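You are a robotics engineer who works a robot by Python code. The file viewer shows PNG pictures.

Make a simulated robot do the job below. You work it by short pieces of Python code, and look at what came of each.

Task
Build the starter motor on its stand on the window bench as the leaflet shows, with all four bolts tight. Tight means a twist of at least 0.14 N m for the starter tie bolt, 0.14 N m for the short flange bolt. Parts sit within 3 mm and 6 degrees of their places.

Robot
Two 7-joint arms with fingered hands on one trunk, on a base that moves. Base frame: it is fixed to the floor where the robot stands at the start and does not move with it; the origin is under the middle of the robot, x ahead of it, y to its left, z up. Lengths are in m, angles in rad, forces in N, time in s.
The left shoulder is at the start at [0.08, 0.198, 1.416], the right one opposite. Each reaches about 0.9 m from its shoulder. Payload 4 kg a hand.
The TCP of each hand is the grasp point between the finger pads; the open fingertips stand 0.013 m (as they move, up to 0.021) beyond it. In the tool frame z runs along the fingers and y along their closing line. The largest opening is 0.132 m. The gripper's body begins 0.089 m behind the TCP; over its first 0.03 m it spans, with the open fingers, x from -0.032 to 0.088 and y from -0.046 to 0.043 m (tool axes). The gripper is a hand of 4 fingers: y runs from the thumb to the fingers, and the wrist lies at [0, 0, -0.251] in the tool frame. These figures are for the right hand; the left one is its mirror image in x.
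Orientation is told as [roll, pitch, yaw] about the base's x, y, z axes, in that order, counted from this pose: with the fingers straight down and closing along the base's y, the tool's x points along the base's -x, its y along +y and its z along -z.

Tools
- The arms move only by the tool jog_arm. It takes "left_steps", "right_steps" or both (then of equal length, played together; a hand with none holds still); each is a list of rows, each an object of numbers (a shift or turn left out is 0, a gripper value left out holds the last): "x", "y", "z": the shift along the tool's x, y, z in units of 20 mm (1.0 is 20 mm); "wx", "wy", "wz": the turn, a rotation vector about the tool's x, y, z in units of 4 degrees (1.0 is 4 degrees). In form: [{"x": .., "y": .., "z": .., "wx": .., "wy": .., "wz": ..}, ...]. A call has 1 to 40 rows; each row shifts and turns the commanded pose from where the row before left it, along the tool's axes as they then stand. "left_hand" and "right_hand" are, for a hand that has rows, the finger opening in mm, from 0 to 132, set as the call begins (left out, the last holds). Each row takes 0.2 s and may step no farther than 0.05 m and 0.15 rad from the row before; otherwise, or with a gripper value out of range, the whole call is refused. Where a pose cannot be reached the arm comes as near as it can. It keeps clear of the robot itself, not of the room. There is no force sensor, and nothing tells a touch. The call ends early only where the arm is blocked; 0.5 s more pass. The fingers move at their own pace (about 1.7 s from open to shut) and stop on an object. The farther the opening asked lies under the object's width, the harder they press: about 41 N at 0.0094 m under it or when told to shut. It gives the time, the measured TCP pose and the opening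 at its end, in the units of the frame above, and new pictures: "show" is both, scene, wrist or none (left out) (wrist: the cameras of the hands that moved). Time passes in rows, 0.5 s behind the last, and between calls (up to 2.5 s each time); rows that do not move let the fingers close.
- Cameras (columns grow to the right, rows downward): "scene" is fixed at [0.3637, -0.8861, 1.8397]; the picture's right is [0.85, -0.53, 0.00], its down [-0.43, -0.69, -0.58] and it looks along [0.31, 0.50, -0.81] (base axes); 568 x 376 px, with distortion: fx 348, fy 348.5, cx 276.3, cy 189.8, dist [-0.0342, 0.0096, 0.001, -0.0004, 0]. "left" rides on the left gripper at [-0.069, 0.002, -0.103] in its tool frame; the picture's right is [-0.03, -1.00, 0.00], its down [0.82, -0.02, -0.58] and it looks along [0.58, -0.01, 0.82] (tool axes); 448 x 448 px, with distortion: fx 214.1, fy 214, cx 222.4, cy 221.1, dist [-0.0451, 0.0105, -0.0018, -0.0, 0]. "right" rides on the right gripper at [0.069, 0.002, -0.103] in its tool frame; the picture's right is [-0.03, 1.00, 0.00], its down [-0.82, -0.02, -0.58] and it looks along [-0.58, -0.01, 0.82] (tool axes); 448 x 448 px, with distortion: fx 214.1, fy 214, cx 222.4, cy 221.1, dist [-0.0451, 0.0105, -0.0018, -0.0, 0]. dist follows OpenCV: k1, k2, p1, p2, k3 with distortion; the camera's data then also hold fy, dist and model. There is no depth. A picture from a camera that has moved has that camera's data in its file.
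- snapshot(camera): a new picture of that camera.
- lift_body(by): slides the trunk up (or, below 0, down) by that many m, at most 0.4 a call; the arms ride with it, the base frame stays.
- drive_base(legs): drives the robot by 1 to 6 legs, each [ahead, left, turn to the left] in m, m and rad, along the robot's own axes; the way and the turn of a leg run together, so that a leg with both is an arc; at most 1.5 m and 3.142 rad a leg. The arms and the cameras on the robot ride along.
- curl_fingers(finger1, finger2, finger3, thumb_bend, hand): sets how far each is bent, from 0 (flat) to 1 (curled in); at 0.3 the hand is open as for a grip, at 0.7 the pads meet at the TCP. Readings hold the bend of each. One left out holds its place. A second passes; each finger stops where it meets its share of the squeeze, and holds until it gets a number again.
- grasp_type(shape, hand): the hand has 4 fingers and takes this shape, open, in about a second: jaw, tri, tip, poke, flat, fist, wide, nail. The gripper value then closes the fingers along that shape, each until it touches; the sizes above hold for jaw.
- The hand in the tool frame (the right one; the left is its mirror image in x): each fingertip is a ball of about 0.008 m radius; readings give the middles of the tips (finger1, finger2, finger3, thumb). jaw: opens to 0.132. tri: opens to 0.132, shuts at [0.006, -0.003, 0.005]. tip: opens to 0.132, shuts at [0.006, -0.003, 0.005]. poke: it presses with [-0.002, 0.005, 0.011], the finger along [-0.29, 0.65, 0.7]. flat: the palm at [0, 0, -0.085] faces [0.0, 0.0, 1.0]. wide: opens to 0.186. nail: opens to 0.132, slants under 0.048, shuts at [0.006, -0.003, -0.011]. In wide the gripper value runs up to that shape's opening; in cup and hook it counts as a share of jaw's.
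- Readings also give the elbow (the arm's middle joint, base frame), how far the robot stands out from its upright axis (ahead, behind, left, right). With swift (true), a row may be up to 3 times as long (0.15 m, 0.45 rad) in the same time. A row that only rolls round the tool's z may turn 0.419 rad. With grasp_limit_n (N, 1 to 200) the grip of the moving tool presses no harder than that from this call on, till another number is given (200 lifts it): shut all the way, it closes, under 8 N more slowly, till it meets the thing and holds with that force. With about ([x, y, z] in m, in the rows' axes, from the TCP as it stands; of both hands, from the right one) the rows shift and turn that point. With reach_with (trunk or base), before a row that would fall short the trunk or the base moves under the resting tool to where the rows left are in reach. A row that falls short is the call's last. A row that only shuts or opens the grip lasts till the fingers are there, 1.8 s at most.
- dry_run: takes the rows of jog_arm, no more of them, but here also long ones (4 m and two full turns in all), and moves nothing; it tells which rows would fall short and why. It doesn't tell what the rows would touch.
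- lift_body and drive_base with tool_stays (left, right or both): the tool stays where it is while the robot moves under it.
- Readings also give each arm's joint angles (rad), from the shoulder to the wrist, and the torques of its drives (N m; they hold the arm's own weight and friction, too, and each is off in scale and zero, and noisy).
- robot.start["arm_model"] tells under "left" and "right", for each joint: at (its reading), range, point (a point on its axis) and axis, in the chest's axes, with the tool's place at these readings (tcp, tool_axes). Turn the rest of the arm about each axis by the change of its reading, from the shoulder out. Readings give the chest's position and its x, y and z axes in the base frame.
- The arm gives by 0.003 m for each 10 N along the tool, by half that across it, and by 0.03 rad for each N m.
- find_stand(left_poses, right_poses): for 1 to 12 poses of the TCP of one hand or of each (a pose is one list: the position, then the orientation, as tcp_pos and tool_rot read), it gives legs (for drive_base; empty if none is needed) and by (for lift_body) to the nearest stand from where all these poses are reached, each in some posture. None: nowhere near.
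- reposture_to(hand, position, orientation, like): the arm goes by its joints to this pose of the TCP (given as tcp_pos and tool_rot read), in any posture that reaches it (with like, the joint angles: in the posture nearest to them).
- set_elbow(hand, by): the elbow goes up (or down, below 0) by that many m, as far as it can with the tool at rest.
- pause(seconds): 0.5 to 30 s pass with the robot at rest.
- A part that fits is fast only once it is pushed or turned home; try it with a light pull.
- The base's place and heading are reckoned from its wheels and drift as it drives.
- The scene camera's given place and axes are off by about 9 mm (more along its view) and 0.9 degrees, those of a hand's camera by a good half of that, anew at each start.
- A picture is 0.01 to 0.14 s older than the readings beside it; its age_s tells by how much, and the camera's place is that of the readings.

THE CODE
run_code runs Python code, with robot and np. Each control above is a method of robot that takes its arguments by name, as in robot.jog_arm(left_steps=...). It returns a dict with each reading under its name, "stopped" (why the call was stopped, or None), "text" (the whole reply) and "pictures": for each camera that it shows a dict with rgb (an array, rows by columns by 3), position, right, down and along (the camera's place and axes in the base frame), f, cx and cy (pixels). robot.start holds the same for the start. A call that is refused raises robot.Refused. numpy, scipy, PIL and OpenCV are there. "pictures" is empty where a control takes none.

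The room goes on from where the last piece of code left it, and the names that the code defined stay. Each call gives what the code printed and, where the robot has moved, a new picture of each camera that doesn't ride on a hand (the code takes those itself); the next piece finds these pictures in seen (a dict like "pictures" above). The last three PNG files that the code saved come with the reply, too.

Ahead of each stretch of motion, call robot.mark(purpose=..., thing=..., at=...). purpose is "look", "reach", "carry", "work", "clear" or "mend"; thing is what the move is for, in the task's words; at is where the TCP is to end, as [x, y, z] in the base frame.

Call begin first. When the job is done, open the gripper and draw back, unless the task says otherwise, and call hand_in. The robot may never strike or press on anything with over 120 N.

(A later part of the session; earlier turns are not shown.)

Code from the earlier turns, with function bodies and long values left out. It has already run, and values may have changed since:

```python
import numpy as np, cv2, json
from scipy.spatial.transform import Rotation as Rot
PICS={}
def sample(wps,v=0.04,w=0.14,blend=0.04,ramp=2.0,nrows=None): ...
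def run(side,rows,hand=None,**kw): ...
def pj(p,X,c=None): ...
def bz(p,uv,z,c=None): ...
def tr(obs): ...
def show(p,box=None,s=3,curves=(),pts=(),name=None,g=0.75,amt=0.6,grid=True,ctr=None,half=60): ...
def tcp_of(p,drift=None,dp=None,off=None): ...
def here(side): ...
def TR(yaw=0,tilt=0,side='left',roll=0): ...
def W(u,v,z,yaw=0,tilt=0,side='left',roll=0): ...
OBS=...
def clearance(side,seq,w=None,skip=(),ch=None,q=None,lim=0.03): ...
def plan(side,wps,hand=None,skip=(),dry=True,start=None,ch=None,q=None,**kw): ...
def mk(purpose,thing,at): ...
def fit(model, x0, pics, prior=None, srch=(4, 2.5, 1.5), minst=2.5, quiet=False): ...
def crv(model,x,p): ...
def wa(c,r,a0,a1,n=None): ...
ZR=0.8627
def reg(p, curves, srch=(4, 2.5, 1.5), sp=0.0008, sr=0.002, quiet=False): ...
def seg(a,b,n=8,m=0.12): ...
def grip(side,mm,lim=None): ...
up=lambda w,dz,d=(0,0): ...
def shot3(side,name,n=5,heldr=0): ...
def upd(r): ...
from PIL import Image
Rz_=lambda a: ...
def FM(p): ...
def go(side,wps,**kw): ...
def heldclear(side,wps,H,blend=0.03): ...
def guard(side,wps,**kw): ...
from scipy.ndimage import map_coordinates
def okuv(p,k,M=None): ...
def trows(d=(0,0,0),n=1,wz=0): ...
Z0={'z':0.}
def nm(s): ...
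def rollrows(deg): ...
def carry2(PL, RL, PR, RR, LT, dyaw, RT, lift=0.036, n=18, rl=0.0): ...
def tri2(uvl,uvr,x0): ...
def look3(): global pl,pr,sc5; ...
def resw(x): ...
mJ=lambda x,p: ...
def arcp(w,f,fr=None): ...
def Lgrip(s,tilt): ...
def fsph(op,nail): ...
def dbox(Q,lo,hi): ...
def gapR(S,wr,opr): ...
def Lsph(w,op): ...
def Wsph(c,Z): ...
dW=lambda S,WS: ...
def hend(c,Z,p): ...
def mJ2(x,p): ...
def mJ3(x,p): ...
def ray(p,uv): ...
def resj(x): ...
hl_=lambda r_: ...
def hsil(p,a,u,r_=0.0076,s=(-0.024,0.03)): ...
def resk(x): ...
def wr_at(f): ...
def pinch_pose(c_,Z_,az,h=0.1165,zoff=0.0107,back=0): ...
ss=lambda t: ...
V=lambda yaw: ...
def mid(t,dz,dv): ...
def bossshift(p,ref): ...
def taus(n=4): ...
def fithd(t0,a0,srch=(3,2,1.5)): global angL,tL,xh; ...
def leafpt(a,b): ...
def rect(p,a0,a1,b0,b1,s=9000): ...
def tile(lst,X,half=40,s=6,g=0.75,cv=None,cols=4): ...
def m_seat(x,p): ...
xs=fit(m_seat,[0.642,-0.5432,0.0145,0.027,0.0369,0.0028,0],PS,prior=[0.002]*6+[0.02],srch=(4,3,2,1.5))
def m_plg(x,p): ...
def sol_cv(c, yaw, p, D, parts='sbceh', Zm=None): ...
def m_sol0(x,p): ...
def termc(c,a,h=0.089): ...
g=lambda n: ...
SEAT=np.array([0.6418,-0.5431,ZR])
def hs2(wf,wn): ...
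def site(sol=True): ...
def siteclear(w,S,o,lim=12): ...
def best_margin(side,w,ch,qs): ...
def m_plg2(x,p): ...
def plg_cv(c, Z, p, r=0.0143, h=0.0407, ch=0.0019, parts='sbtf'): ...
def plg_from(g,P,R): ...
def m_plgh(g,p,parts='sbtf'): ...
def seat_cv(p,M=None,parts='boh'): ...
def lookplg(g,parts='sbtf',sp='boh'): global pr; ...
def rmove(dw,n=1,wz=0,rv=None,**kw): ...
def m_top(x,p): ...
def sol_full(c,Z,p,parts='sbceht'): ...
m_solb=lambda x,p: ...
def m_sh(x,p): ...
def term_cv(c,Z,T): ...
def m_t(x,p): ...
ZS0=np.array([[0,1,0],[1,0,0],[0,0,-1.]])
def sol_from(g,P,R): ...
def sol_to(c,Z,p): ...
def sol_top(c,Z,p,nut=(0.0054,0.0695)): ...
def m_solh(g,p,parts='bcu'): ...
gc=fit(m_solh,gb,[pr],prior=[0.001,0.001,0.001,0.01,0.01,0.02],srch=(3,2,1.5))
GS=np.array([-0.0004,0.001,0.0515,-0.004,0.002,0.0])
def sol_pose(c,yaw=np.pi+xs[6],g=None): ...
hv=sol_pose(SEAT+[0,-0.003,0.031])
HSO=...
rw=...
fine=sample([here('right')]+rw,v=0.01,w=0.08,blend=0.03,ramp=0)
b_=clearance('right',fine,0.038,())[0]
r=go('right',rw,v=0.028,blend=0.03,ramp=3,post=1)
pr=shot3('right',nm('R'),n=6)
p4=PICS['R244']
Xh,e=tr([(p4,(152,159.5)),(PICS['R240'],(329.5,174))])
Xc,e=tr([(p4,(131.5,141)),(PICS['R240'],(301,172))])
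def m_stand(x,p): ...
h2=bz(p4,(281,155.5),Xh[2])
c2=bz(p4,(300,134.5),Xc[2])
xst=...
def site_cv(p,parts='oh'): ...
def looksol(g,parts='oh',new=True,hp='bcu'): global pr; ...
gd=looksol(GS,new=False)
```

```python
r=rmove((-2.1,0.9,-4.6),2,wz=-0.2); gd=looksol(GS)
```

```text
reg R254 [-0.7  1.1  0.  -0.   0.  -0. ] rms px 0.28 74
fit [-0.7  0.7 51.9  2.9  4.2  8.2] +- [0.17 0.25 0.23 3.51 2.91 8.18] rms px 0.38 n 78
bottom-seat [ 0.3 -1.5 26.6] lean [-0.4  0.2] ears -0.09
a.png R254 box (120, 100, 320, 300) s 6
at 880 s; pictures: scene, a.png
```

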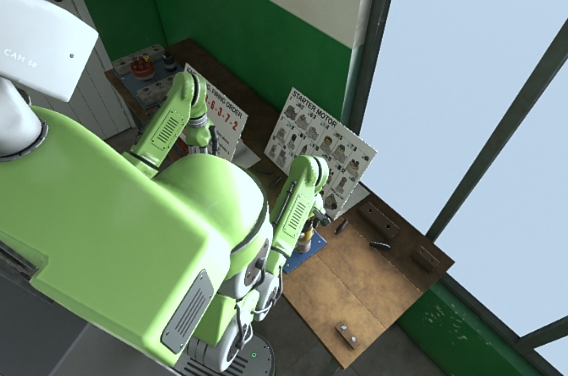

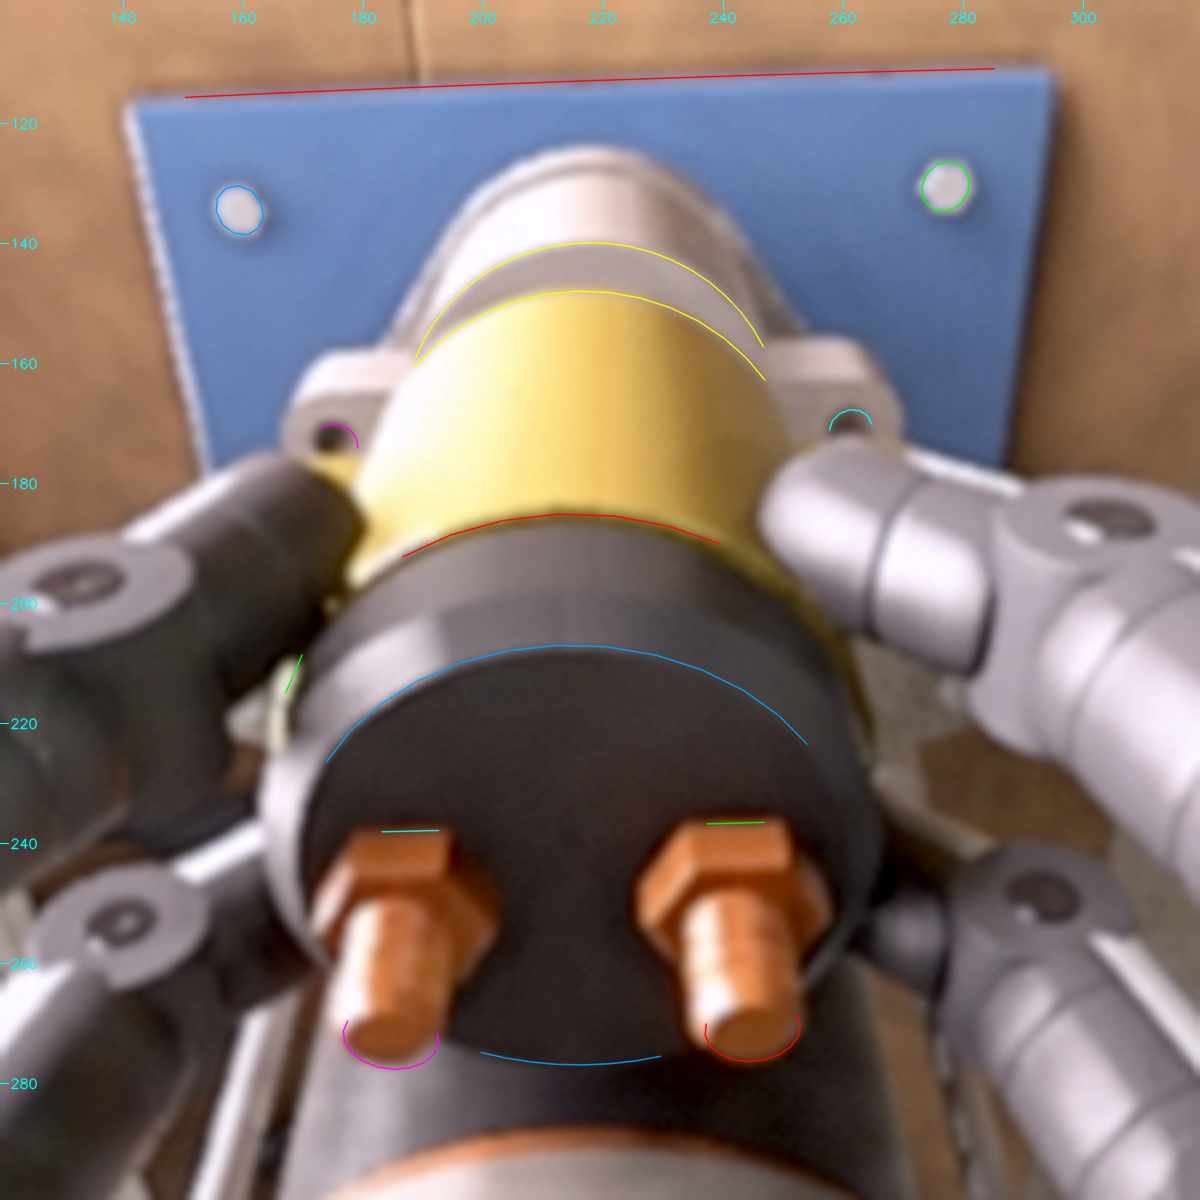

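```python
P,R=here('right'); r=run('right',trows(R.T@np.array([0,1.0,-2.5]),1)+trows(R.T@np.array([0,0,-7.0]),3)); print(r['right_joint torques'],r['right_fingertips']); gd=looksol(GS,parts='o')
```

```text
[-0.44, 8.31, 12.72, 8.03, 0.04, 0.02, 0.06] [[0.0175, 0.025, 0.0041], [-0.018, 0.0259, 0.0052], [-0.0176, -0.0257, 0.0043], [0.0196, -0.0241, 0.0047]]
reg R255 [-0.2  0.9  0.1 -0.1  0.1  0. ] rms px 0.27 64
fit [-0.7  0.6 51.9  2.9  4.8  8.7] +- [0.17 0.25 0.23 3.44 2.92 8.13] rms px 0.38 n 77
bottom-seat [ 0.3 -0.2 17.2] lean [-0.4  0.3] ears -0.08
a.png R255 box (120, 100, 320, 300) s 6
at 882 s; pictures: scene, a.png
```

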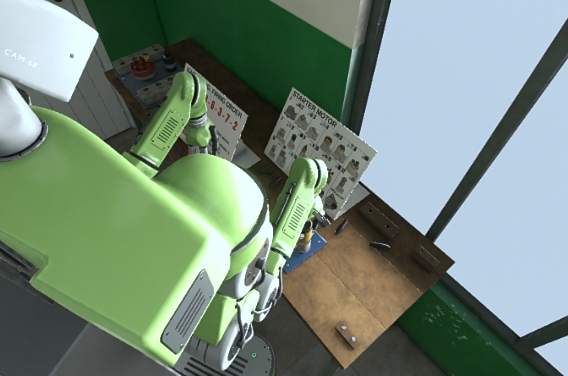

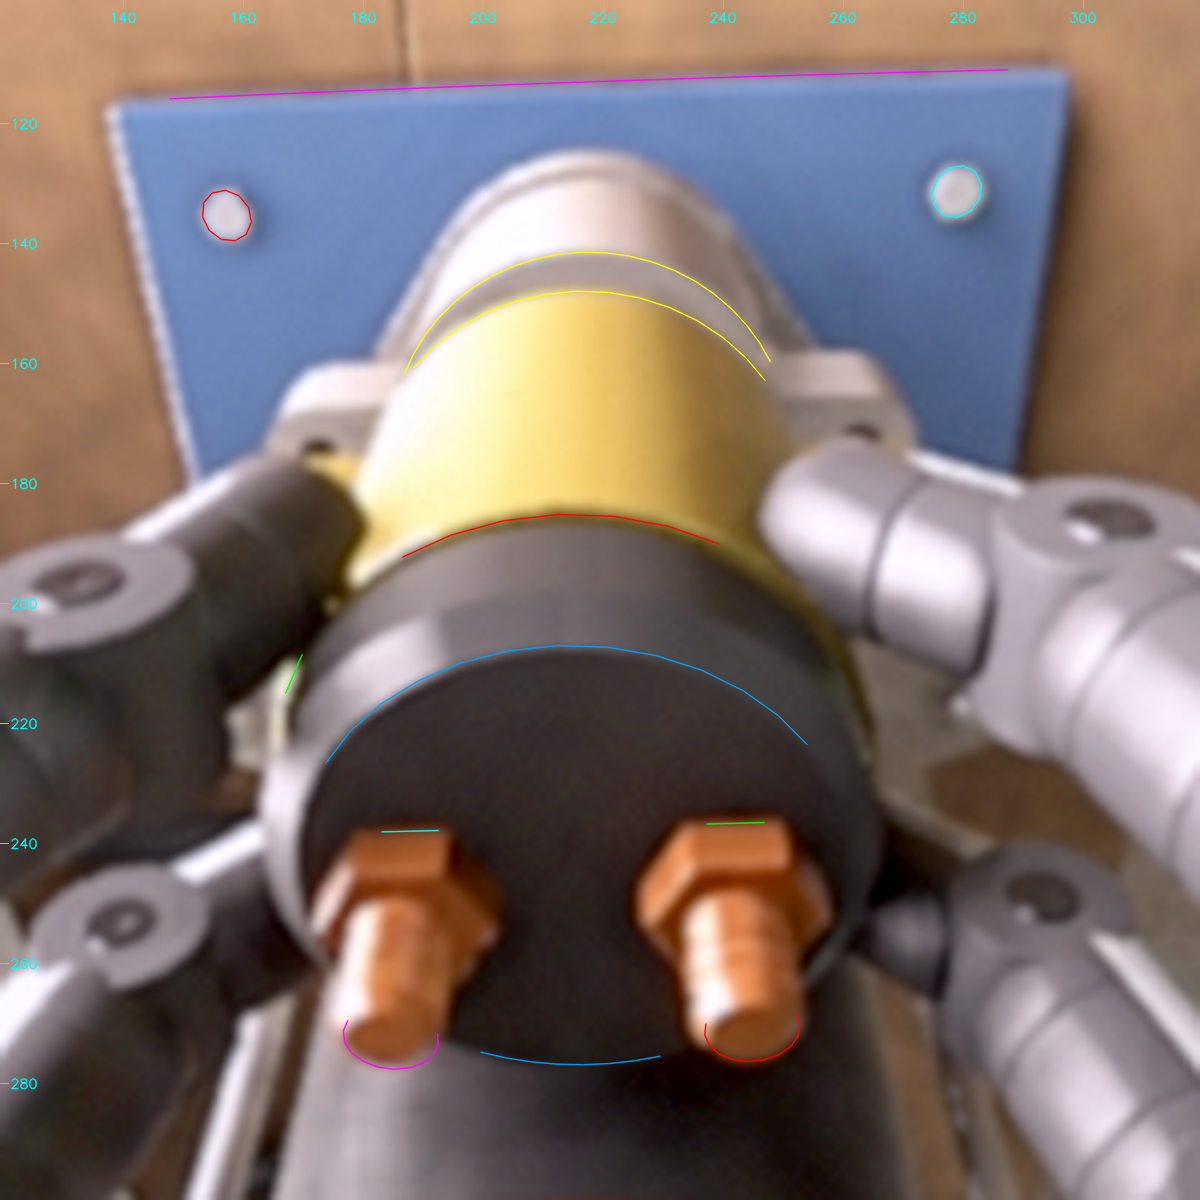

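```python
r=rmove((0,0.1,-14.7),4); print(r['right_joint torques'],r['right_fingertips']); gd=looksol(GS,parts='',hp='bc')
```

```text
[-0.52, 8.15, 12.66, 7.84, -0.09, -0.04, 0.03] [[0.0175, 0.025, 0.0041], [-0.018, 0.0259, 0.0052], [-0.0176, -0.0257, 0.0043], [0.0196, -0.0241, 0.0047]]
reg R256 [-0.2  0.9  0.1  0.   0.  -0.1] rms px 0.21 44
fit [-0.8  1.  52.  -3.2  2.1  4.8] +- [0.39 0.42 0.23 5.43 5.14 8.72] rms px 0.39 n 62
bottom-seat [ 0.  -1.5  1.7] lean [-0.   0.1] ears 0.09
a.png R256 box (120, 100, 320, 300) s 6
at 883 s; pictures: scene, a.png
```

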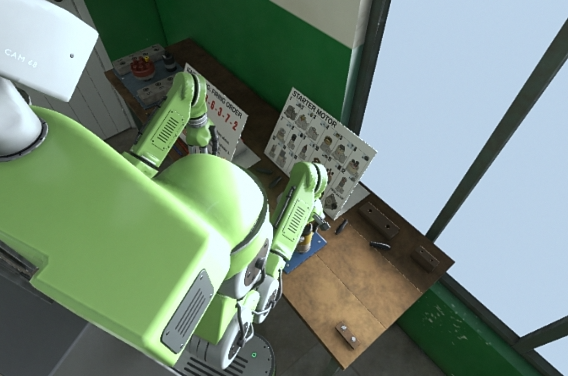

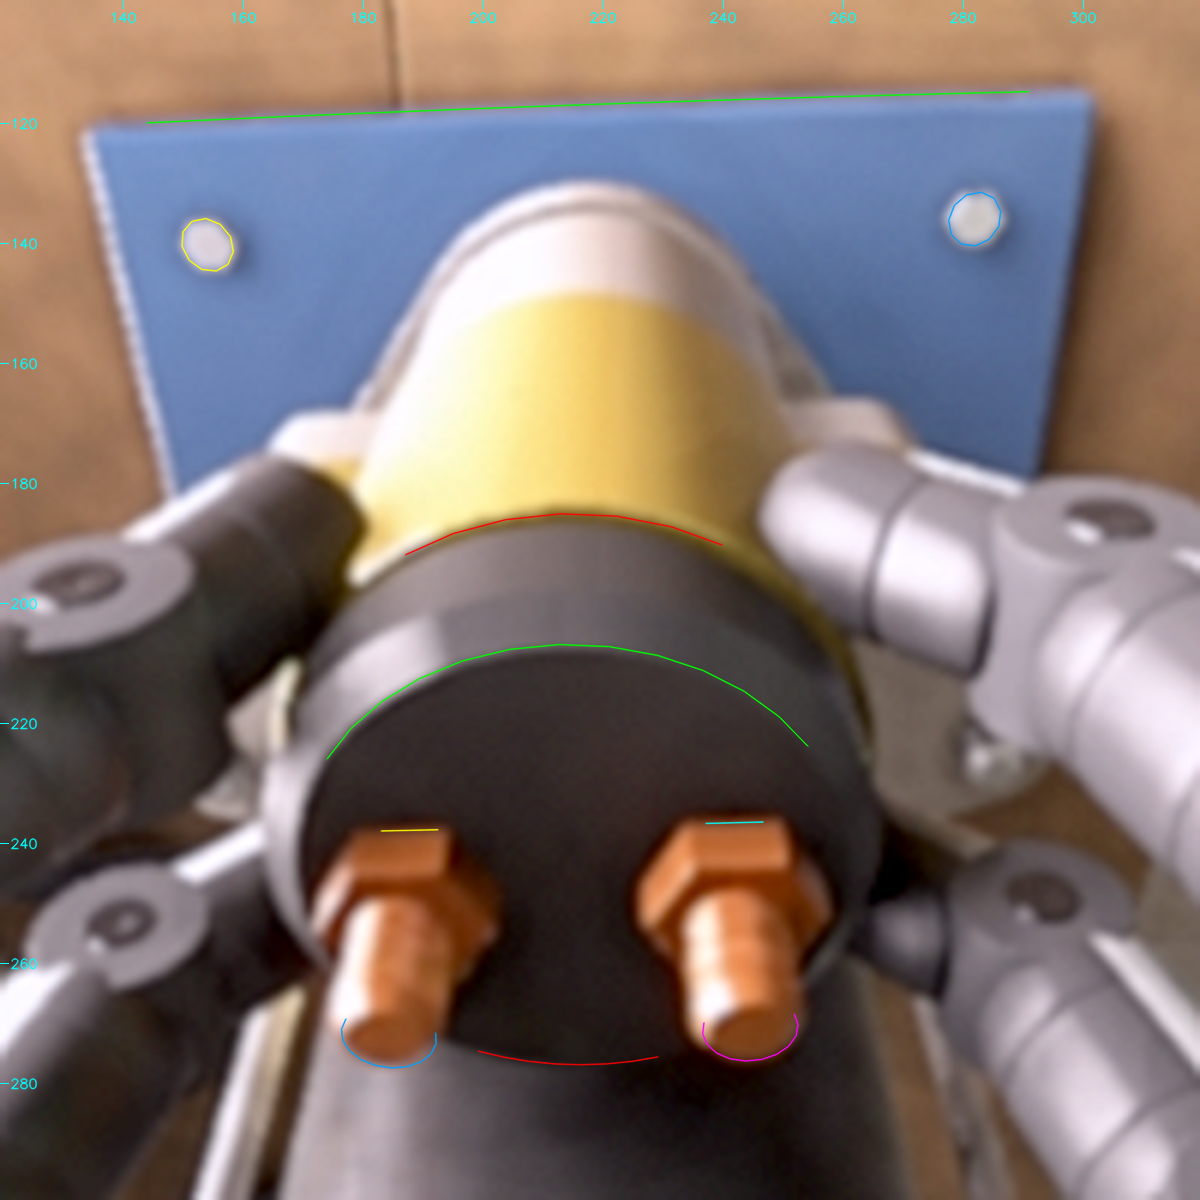

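```python
r=rmove((0,1.2,-0.6),1); gd=looksol(GS,parts='',hp='bcu')
show(pr,box=(160,125,280,195),s=12,curves=[wa(SEAT,xs[3],200,340)]+crv(lambda g,p:sol_full(*sol_from(g,*tcp_of(p)),p,'u'),gd,pr),name='b.png');
```

```text
reg R257 [ 0.2  1.  -0.   0.  -0.   0. ] rms px 0.2 44
fit [ 0.   0.8 51.9 -1.  13.8  6. ] +- [0.23 0.32 0.24 4.25 3.59 8.5 ] rms px 0.42 n 76
bottom-seat [-0.1 -0.7  1.7] lean [-0.2  0.8] ears 0.03
a.png R257 box (120, 100, 320, 300) s 6
b.png R257 box (160, 125, 280, 195) s 12
at 884 s; pictures: scene, a.png, b.png
```

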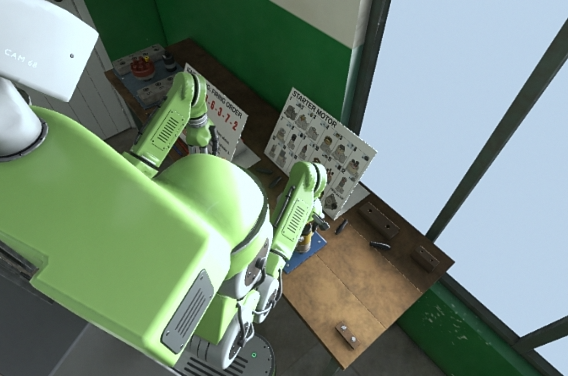

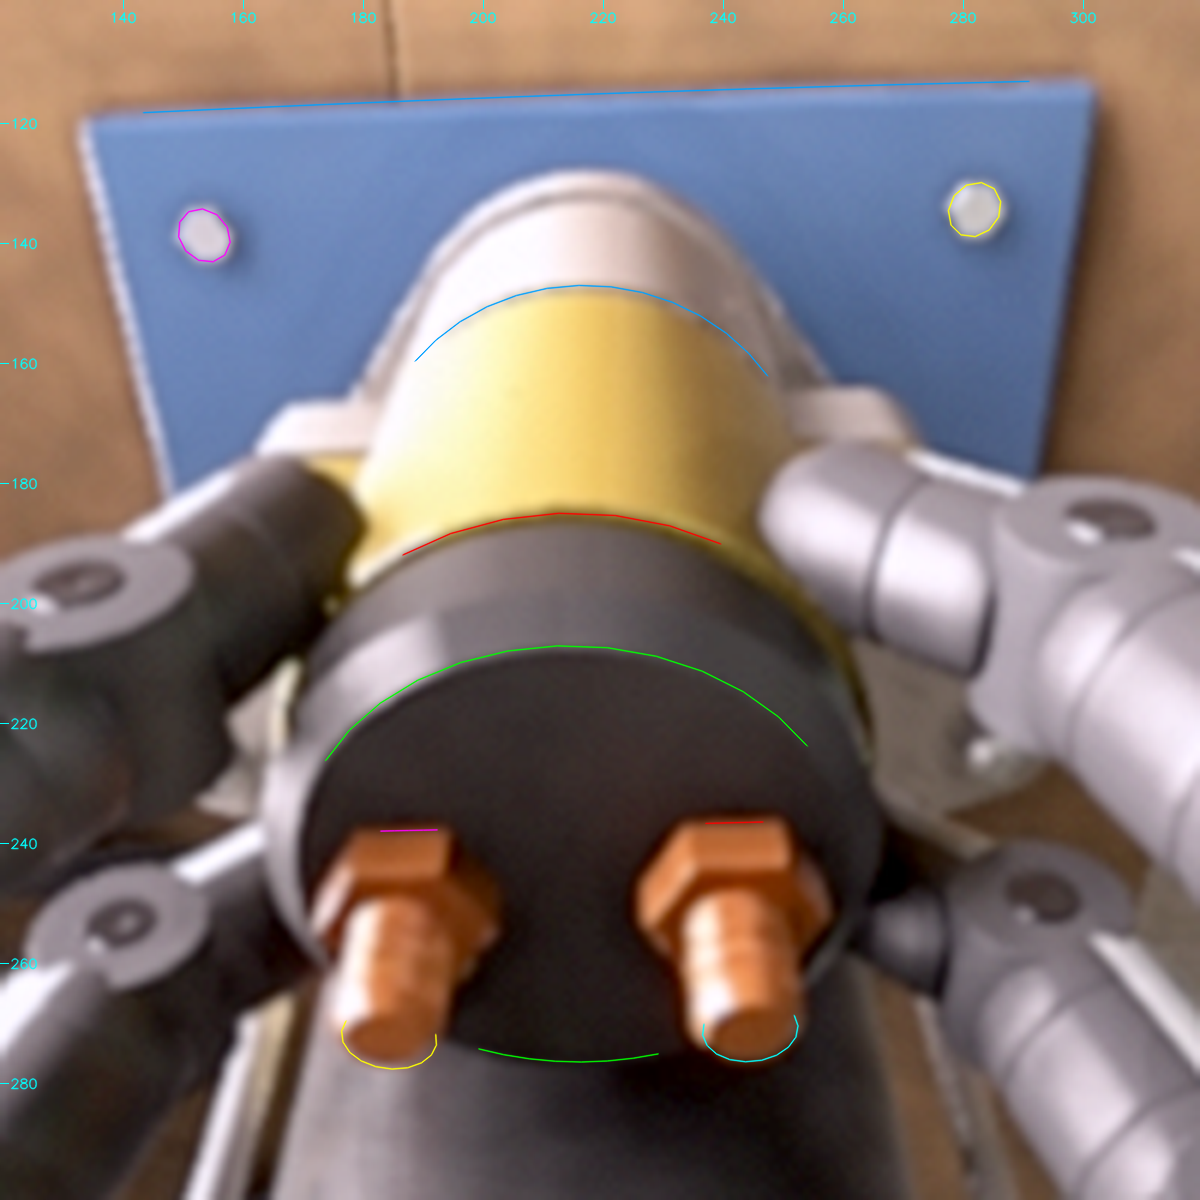

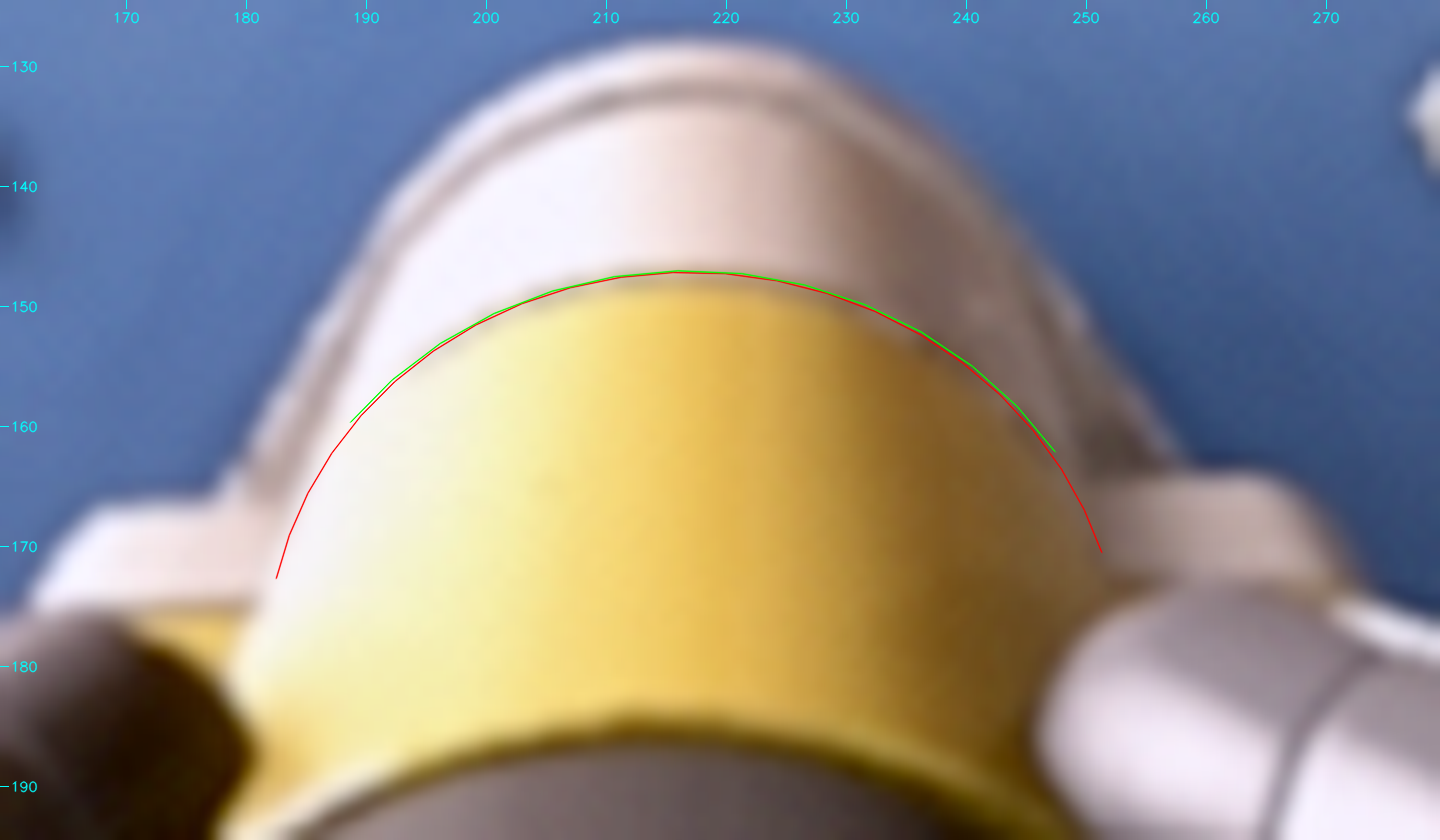

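```python
r=rmove((0,0,-2.8),2); print(r['right_joint torques'],r['right_fingertips']); gd=looksol(GS,parts='',hp='bc')
show(pr,box=(160,125,280,195),s=12,curves=[wa(SEAT,xs[3],200,340)],name='b.png');
```

```text
[-0.65, 8.42, 11.74, 6.86, 0.28, 0.15, 0.06] [[0.0175, 0.025, 0.0041], [-0.0176, 0.0257, 0.0036], [-0.0176, -0.0257, 0.0043], [0.0196, -0.0241, 0.0047]]
reg R258 [-0.2  1.3  0.1  0.  -0.   0.1] rms px 0.19 44
fit [-0.8  1.  51.9 -2.6  2.1  5.5] +- [0.39 0.42 0.23 5.39 5.09 8.81] rms px 0.39 n 63
bottom-seat [ 0.5  0.7 -1. ] lean [-0.1  0.1] ears 0.02
a.png R258 box (120, 100, 320, 300) s 6
b.png R258 box (160, 125, 280, 195) s 12
at 885 s; pictures: scene, a.png, b.png
```

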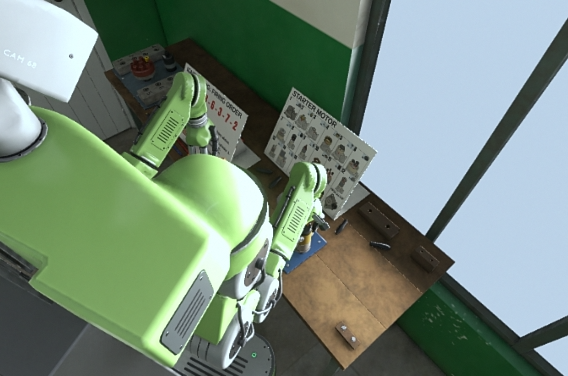

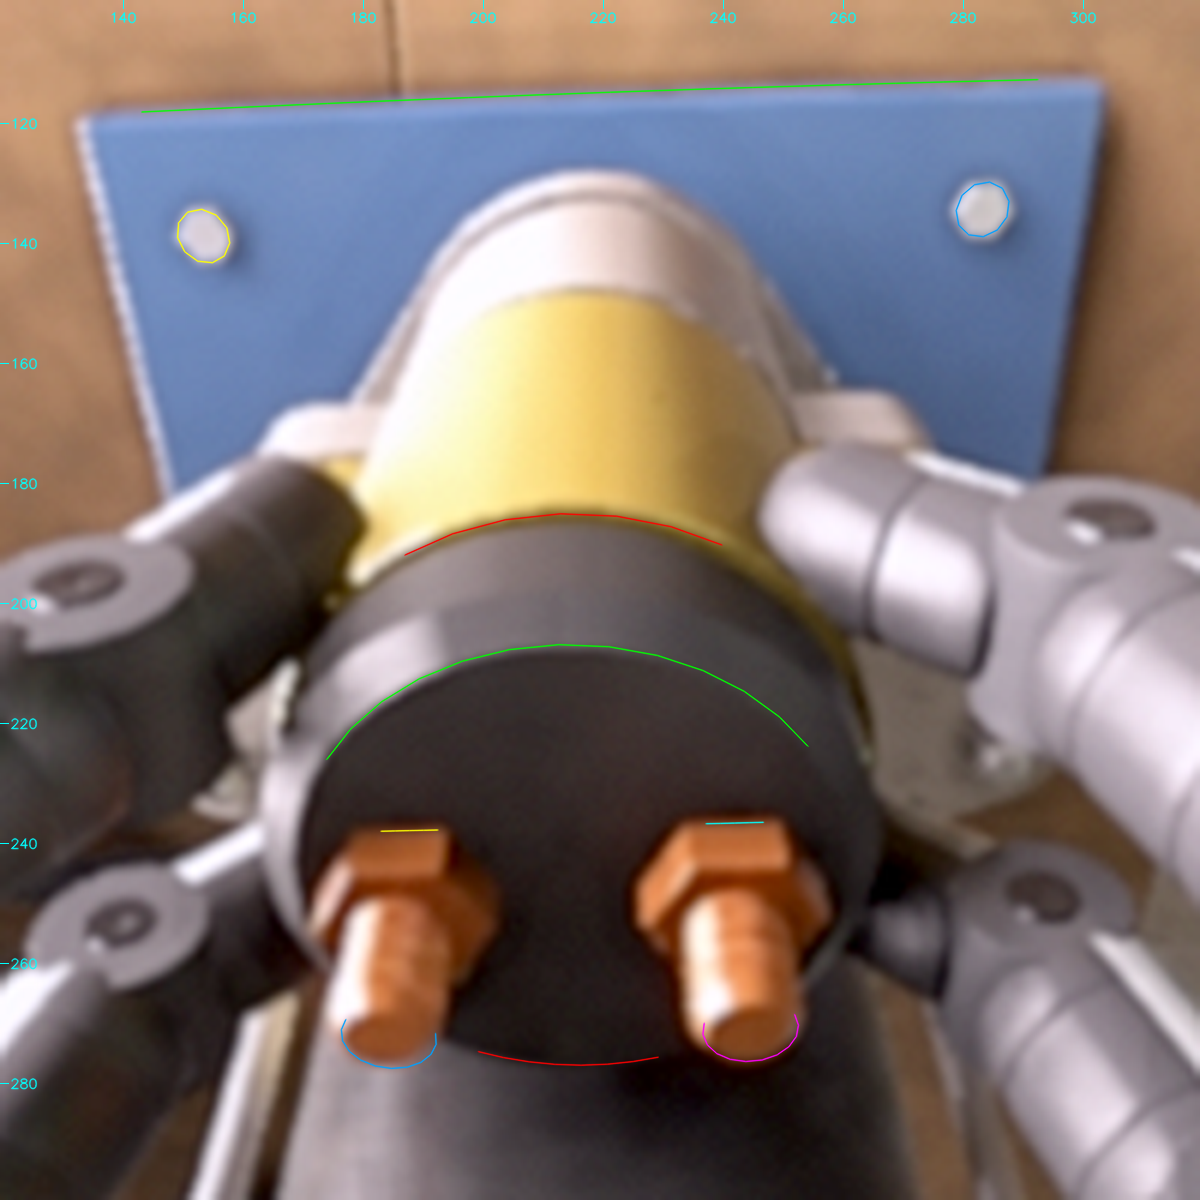

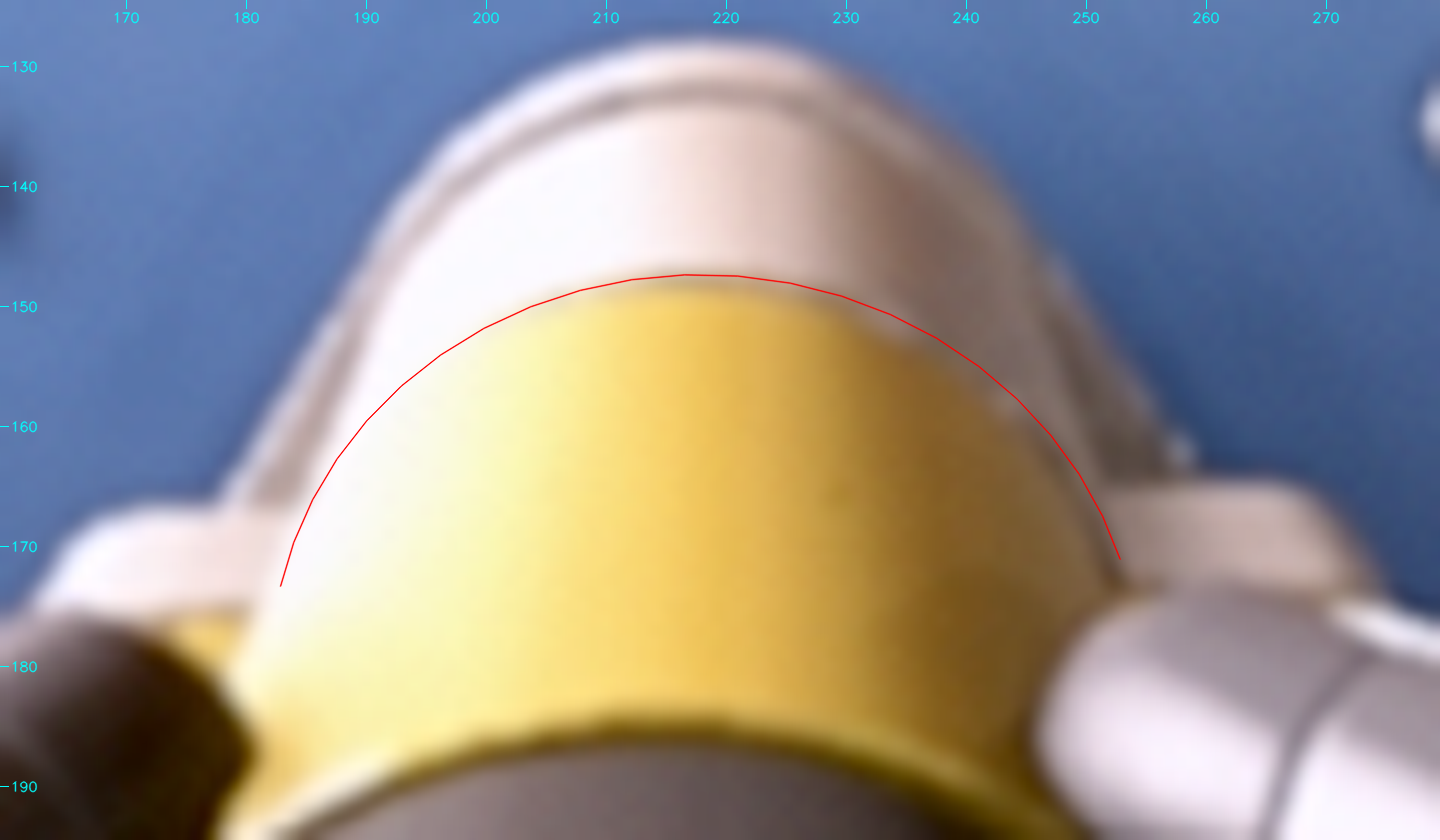

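```python
def goldfoot(p,z=ZR,a0=208,a1=332,pr_=True):
    im=cv2.GaussianBlur(p['rgb'].astype(np.float32),(0,0),0.5); ch=(im[...,0]+im[...,1]-2*im[...,2])/(im.sum(2)+1)
    A=np.radians(np.arange(a0,a1,4)); rr=np.arange(0.023,0.0305,0.0001); out=[]
    for a in A:
        uv=pj(p,np.c_[SEAT[0]+rr*np.cos(a),SEAT[1]+rr*np.sin(a),np.full(len(rr),z)]); v=map_coordinates(ch,[uv[:,1],uv[:,0]],order=3)
        hi,lo=v[:12].mean(),v[-12:].mean()
        if hi-lo>0.07: out.append((a,rr[0]+0.0001*np.clip((v-lo)/(hi-lo),-0.2,1.2).sum(),hi-lo))
    o=np.array(out); w=np.minimum(o[:,2],0.2); M=np.c_[np.cos(o[:,0]),np.sin(o[:,0])]
    x=np.linalg.lstsq(M*w[:,None],(o[:,1]-0.0271)*w,rcond=None)[0]; x3=np.linalg.lstsq(np.c_[M,np.ones(len(o))]*w[:,None],(o[:,1]-0.0271)*w,rcond=None)[0]
    if pr_: print(p['name'],'offset',(x*1000).round(2),'free r',(x3*1000).round(2),'n',len(o),np.degrees(o[[0,-1],0]).round(),((o[:,1]-0.0271)*1000).round(1))
    return x
goldfoot(pr); goldfoot(PICS['R257'],ZR+0.002); goldfoot(PICS['R256'],ZR+0.002); goldfoot(PICS['R255'],ZR+0.0176)
```

```text
R258 offset [0.78 0.84] free r [ 0.39 -0.55 -1.3 ] n 26 [208. 308.] [-1.3 -1.2 -1.  -1.2 -1.3 -1.2 -1.1 -1.  -1.2 -1.6 -1.2 -0.9 -0.8 -0.8 -0.7 -0.6 -0.5 -0.5 -0.5 -0.6 -0.5 -0.5 -0.7 -0.9 -1.1 -1.6]
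R257 offset [0.5  0.15] free r [ 0.05 -1.46 -1.5 ] n 26 [208. 308.] [-0.7 -0.8 -0.7 -0.6 -0.6 -0.5 -0.3 -0.2 -0.3 -0.5 -0.2 -0.1 -0.1 -0.  -0.1 -0.  -0.   0.  -0.  -0.  -0.   0.  -0.2 -0.3 -0.3 -1.1]
R256 offset [ 0.27 -0.65] free r [-0.91 -4.93 -3.99] n 26 [208. 308.] [-0.5 -0.5 -0.4 -0.3 -0.   0.2  0.4  0.5  0.6  0.7  0.9  1.   1.   1.   1.1  1.1  1.1  1.   0.8  0.6  0.5  0.3 -0.  -0.3 -0.6 -1.1]
R255 offset [ 1.01 -0.16] free r [ 0.73 -1.02 -0.83] n 25 [208. 304.] [-0.8 -0.8 -0.7 -0.8 -0.8 -0.6 -0.6 -0.6 -0.4 -0.3 -0.1  0.1  0.1  0.1  0.2  0.2  0.3  0.4  0.3  0.3  0.4  0.5  0.1  0.1  0.3]
at 885 s; pictures: none, as the robot has not moved
```

```python
mk('clear','solenoid',here('right')[0]+[0,-0.03,0.06])
r=upd(robot.jog_arm(right_steps=[Z0,Z0],right_hand=70)); print(r['right_fingertips'])
pr=shot3('right',nm('R'),n=8); reg(pr,site_cv(pr,''),srch=(5,3,2,1.5),sp=np.array([0.003,0.003,0.0006]),sr=0.001)
def m_eh(x,p):
    c=np.r_[x[:2],ZR]; a=Rz_(x[2])[:,0]
    return [okuv(p,wa(c+s*a*0.037+[0,0,0.009],x[3],0,360,16)) for s in (-1,1)]
xe2=fit(m_eh,np.r_[SEAT[:2],xs[6],0.003],[pr],prior=[0.002,0.002,0.03,0.0005],srch=(3,2,1.5)); print('offset',((xe2[:2]-SEAT[:2])*1000).round(2),'yaw',np.degrees(xe2[2]-xs[6]).round(2))
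show(pr,box=(145,130,295,215),s=12,curves=crv(m_eh,np.r_[SEAT[:2],xs[6],0.0031],pr)+[wa(SEAT,xs[3],200,340)],name='a.png'); goldfoot(pr)
```

```text
[[0.019, 0.0429, 0.0041], [-0.0181, 0.042, 0.0048], [-0.0175, -0.0424, 0.0052], [0.0188, -0.0419, 0.005]]
reg R259 [-0.8  0.8 -0.1  0.   0.   0. ] rms px 0.18 44
fit [ 642.6 -543.3   -4.4    3. ] +- [0.15 0.16 4.28 0.11] rms px 0.31 n 32
offset [ 0.82 -0.17] yaw 0.01
a.png R259 box (145, 130, 295, 215) s 12
R259 offset [0.77 0.84] free r [ 0.36 -0.93 -1.63] n 27 [208. 312.] [-1.2 -1.3 -1.4 -1.4 -1.1 -1.  -0.9 -1.1 -1.5 -1.4 -1.1 -0.9 -0.8 -0.7 -0.7 -0.6 -0.5 -0.5 -0.5 -0.5 -0.4 -0.4 -0.6 -0.7 -0.9 -1.2 -2.1]
at 886 s; pictures: scene, a.png
```

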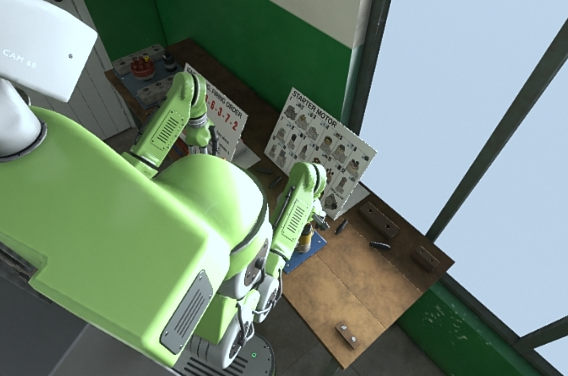

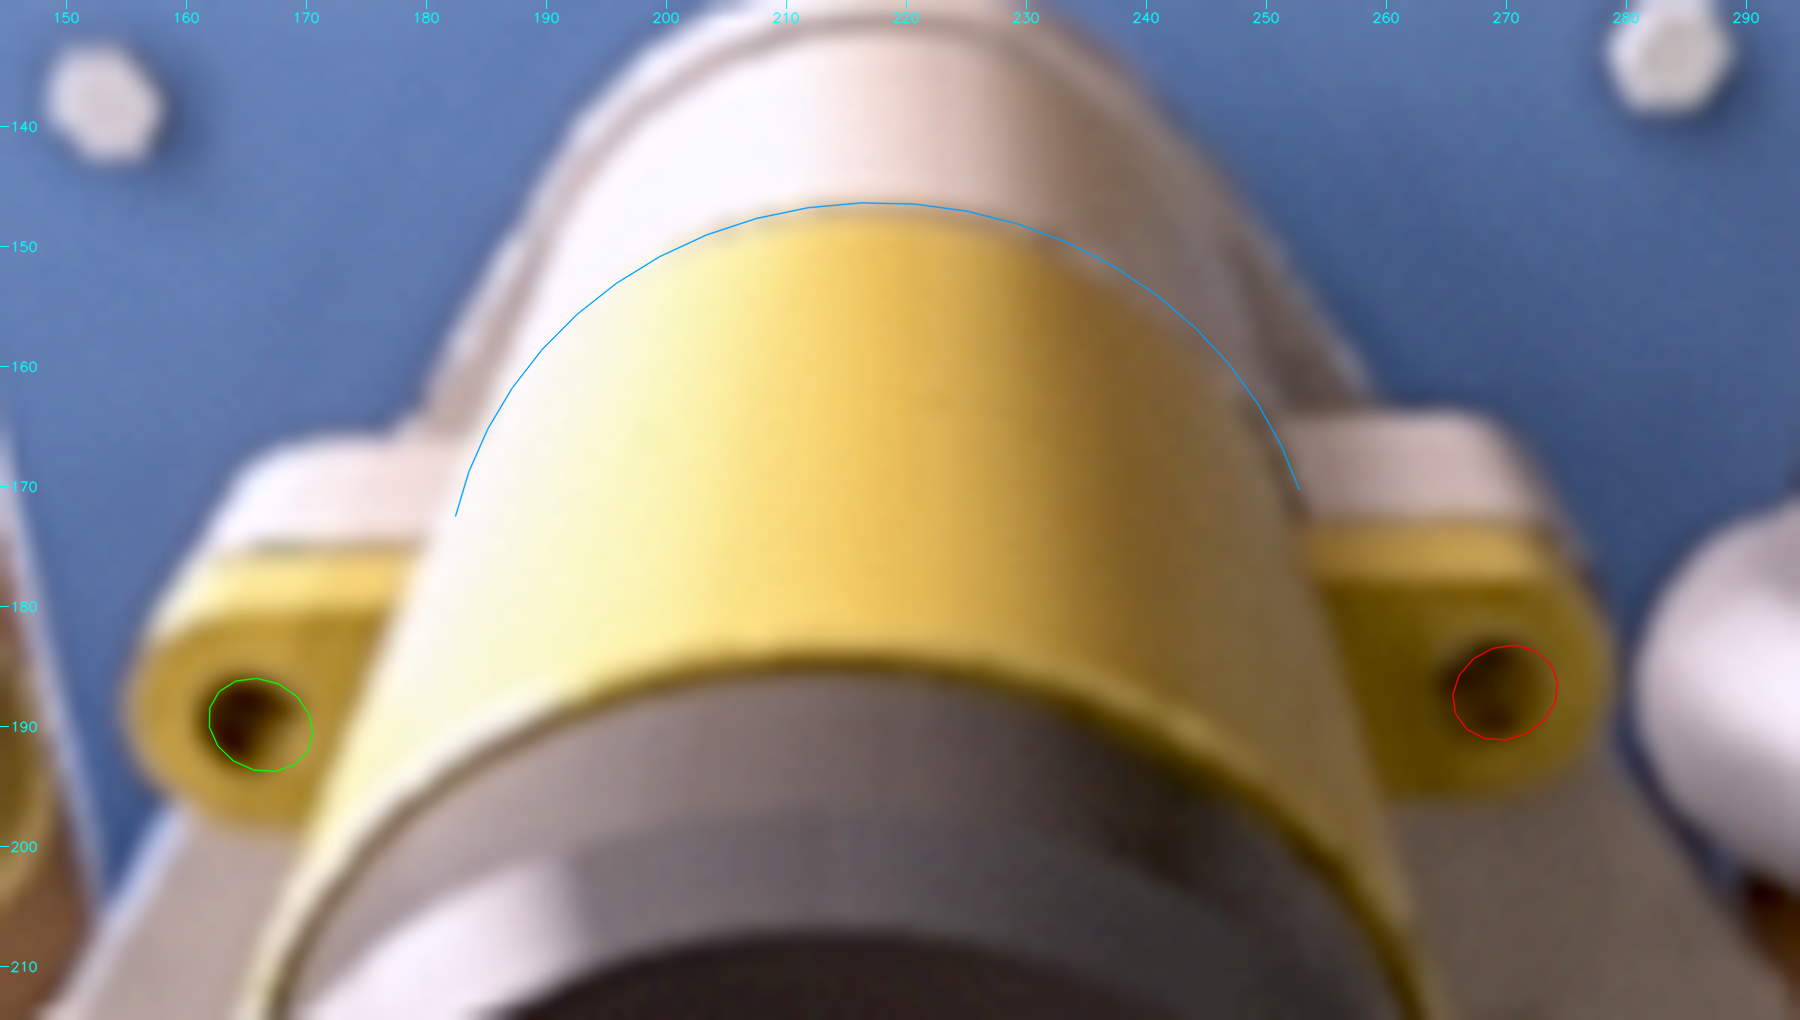

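```python
def m_sol3(x,p):
    c=np.r_[x[:2],ZR]; Z=Rz_(x[2]+np.pi); return sol_full(c,Z,p,'bc')+sol_top(c,Z,p)
def sol3(p,pr_=True):
    x=fit(m_sol3,np.r_[SEAT[:2],xs[6]],[p],prior=[0.003,0.003,0.03],srch=(3,2,1.5),quiet=True); d=np.r_[(x[:2]-SEAT[:2])*1000,np.degrees(x[2]-xs[6])]
    if pr_: print(p['name'],'raw',d.round(2))
    return d
d258=sol3(PICS['R258']); d259=sol3(PICS['R259'])
def m_eo(x,p):
    c=np.r_[x[:2],ZR]; a=Rz_(x[2]); out=[]
    for s in (-1,1):
        e=c+s*a[:,0]*0.037+[0,0,x[4]]; out.append(wa(e,x[3],(0 if s>0 else 180)+(-15 if s>0 else -80),(0 if s>0 else 180)+(80 if s>0 else 15),10)); out.append(seg(e-a[:,1]*x[3],e-a[:,1]*x[3]-s*a[:,0]*0.008,5)); out.append(seg(e+a[:,1]*x[3],e+a[:,1]*x[3]-s*a[:,0]*0.004,4))
    return [okuv(p,k) for k in out]
for he in (0.008,0.009):
    xo=fit(m_eo,np.r_[SEAT[:2],xs[6],0.0075,he],[PICS['R259']],prior=[0.002,0.002,0.03,0.0005,1e-5],srch=(2,1.5)); print(((xo[:2]-SEAT[:2])*1000).round(2),np.degrees(xo[2]-xs[6]).round(2))
xo0=fit(m_eo,np.r_[SEAT[:2],xs[6],0.0075,0.0],[PICS[n] for n in ('R246','R247','R248')],prior=[0.002,0.002,0.03,0.0005,1e-5],srch=(2,1.5)); print('seat',((xo0[:2]-SEAT[:2])*1000).round(2),np.degrees(xo0[2]-xs[6]).round(2))
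Image.fromarray(np.vstack([show(PICS['R259'],box=(145,165,295,215),s=12,curves=crv(m_eo,xo,PICS['R259'])),show(PICS['R246'],box=(145,195,295,245),s=12,curves=crv(m_eo,xo0,PICS['R246']))])).save('a.png')
```

```text
R258 raw [-0.08  0.03  0.1 ]
R259 raw [0.38 0.4  0.05]
fit [ 642.7 -542.7   -4.2    7.4    8. ] +- [0.16 0.11 3.32 0.09 0.01] rms px 0.15 n 38
[0.94 0.36] 0.02
fit [ 642.7 -543.3   -4.4    7.2    9. ] +- [0.17 0.11 3.39 0.09 0.01] rms px 0.17 n 38
[ 0.89 -0.18] 0.01
fit [ 641.8 -543.2   -9.4    7.5    0. ] +- [0.12 0.09 2.62 0.07 0.01] rms px 0.34 n 103
seat [ 0.04 -0.05] -0.27
at 886 s; pictures: a.png
```

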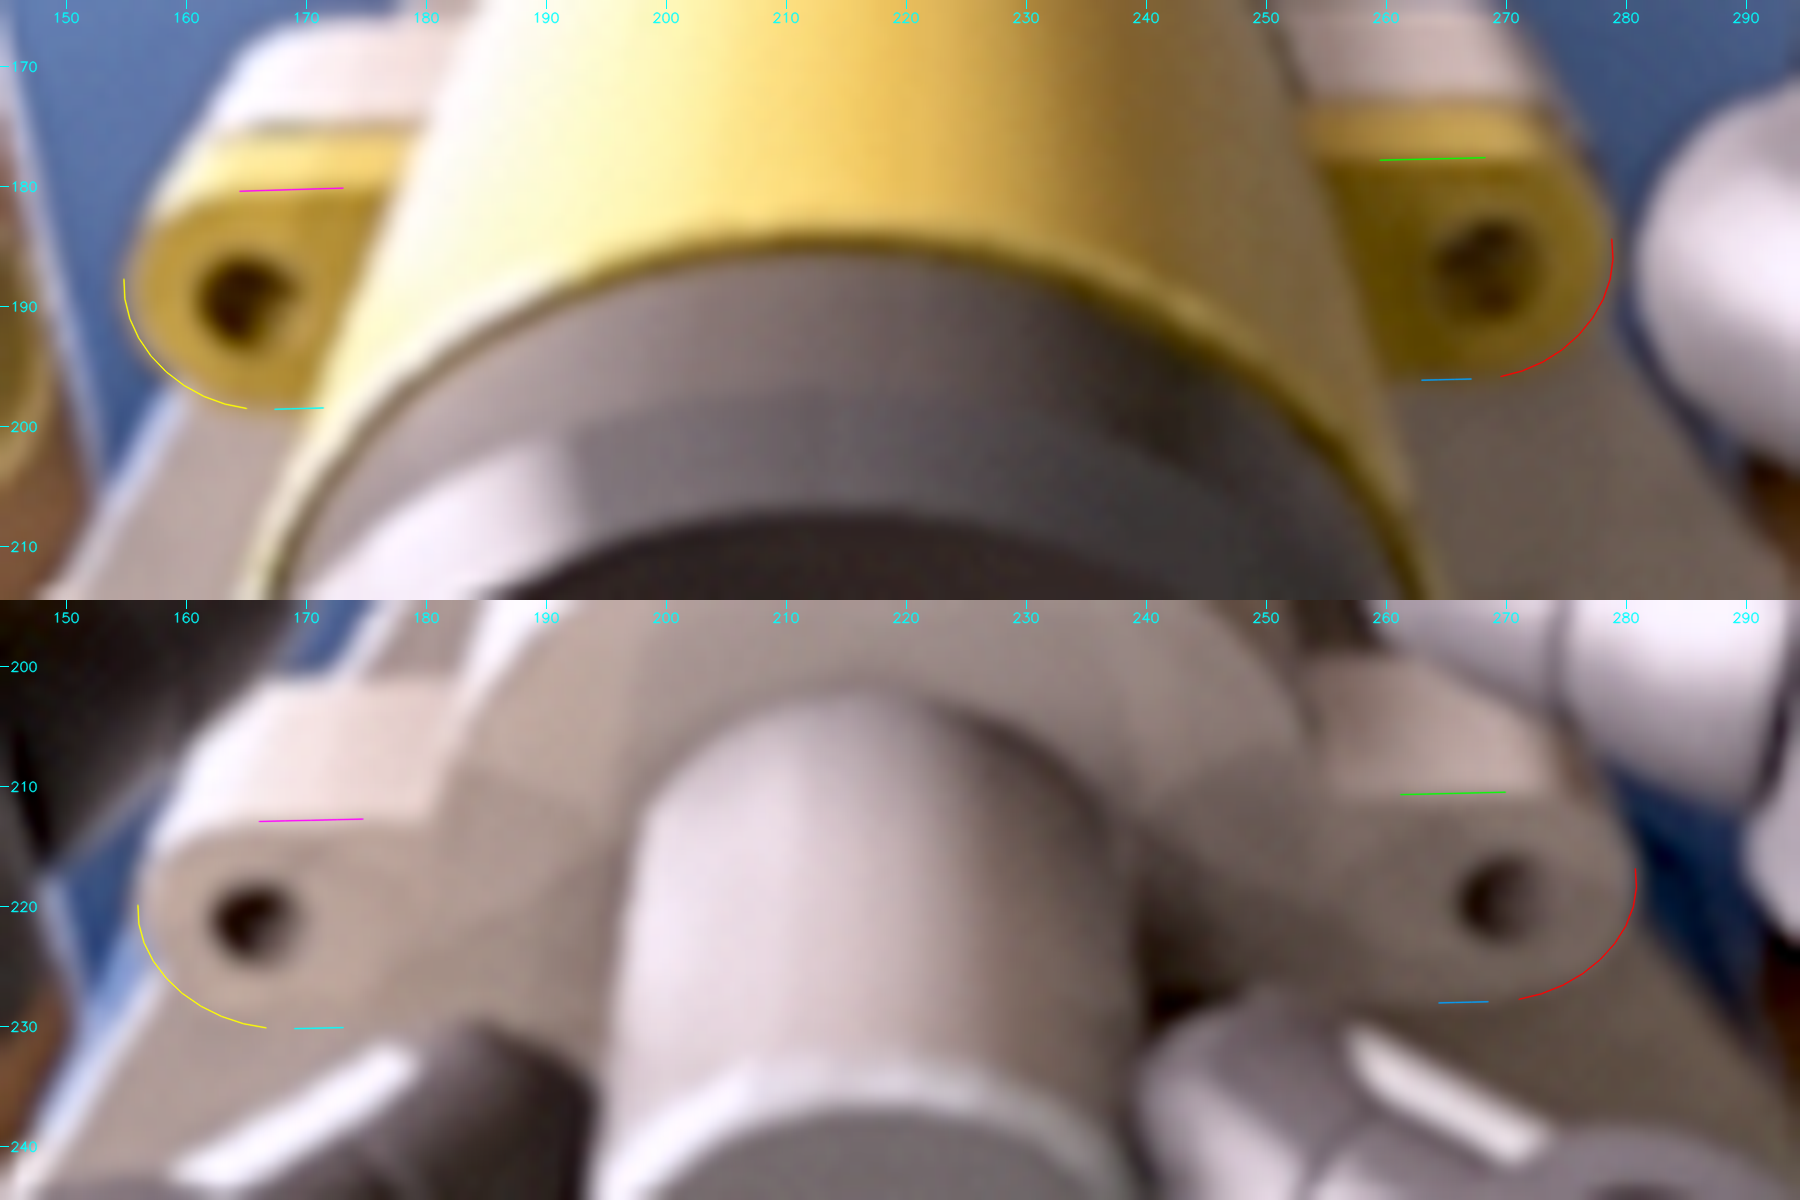

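```python
mk('mend','solenoid',here('right')[0])
r=grip('right',34,20)
def looks3():
    global pr
    pr=shot3('right',nm('R'),n=8); reg(pr,site_cv(pr,''),srch=(5,3,2,1.5),sp=np.array([0.003,0.003,0.0006]),sr=0.001,quiet=True)
    d=sol3(pr,False)-d259+[0.9,0.4,0.1]; print(pr['name'],'top offset',d.round(2)); goldfoot(pr,pr_=True); return d
d=looks3()
```

```text
right tips [[0.0183, 0.0253, 0.0046], [-0.0182, 0.0253, 0.0035], [-0.0182, -0.0253, 0.0036], [0.0195, -0.0247, 0.0035]] bend [0.6, 0.6, 0.6, 0.58] grip 0.0391 t 887.5
R260 top offset [ 1.06  0.21 -0.1 ]
R260 offset [0.89 0.81] free r [ 0.3  -1.48 -2.12] n 26 [208. 308.] [-1.4 -1.5 -1.6 -1.6 -1.3 -1.  -0.9 -1.  -1.2 -1.5 -1.  -0.9 -0.8 -0.7 -0.6 -0.6 -0.5 -0.4 -0.5 -0.5 -0.5 -0.6 -0.7 -0.8 -1.1 -1.3]
at 888 s; pictures: scene
```

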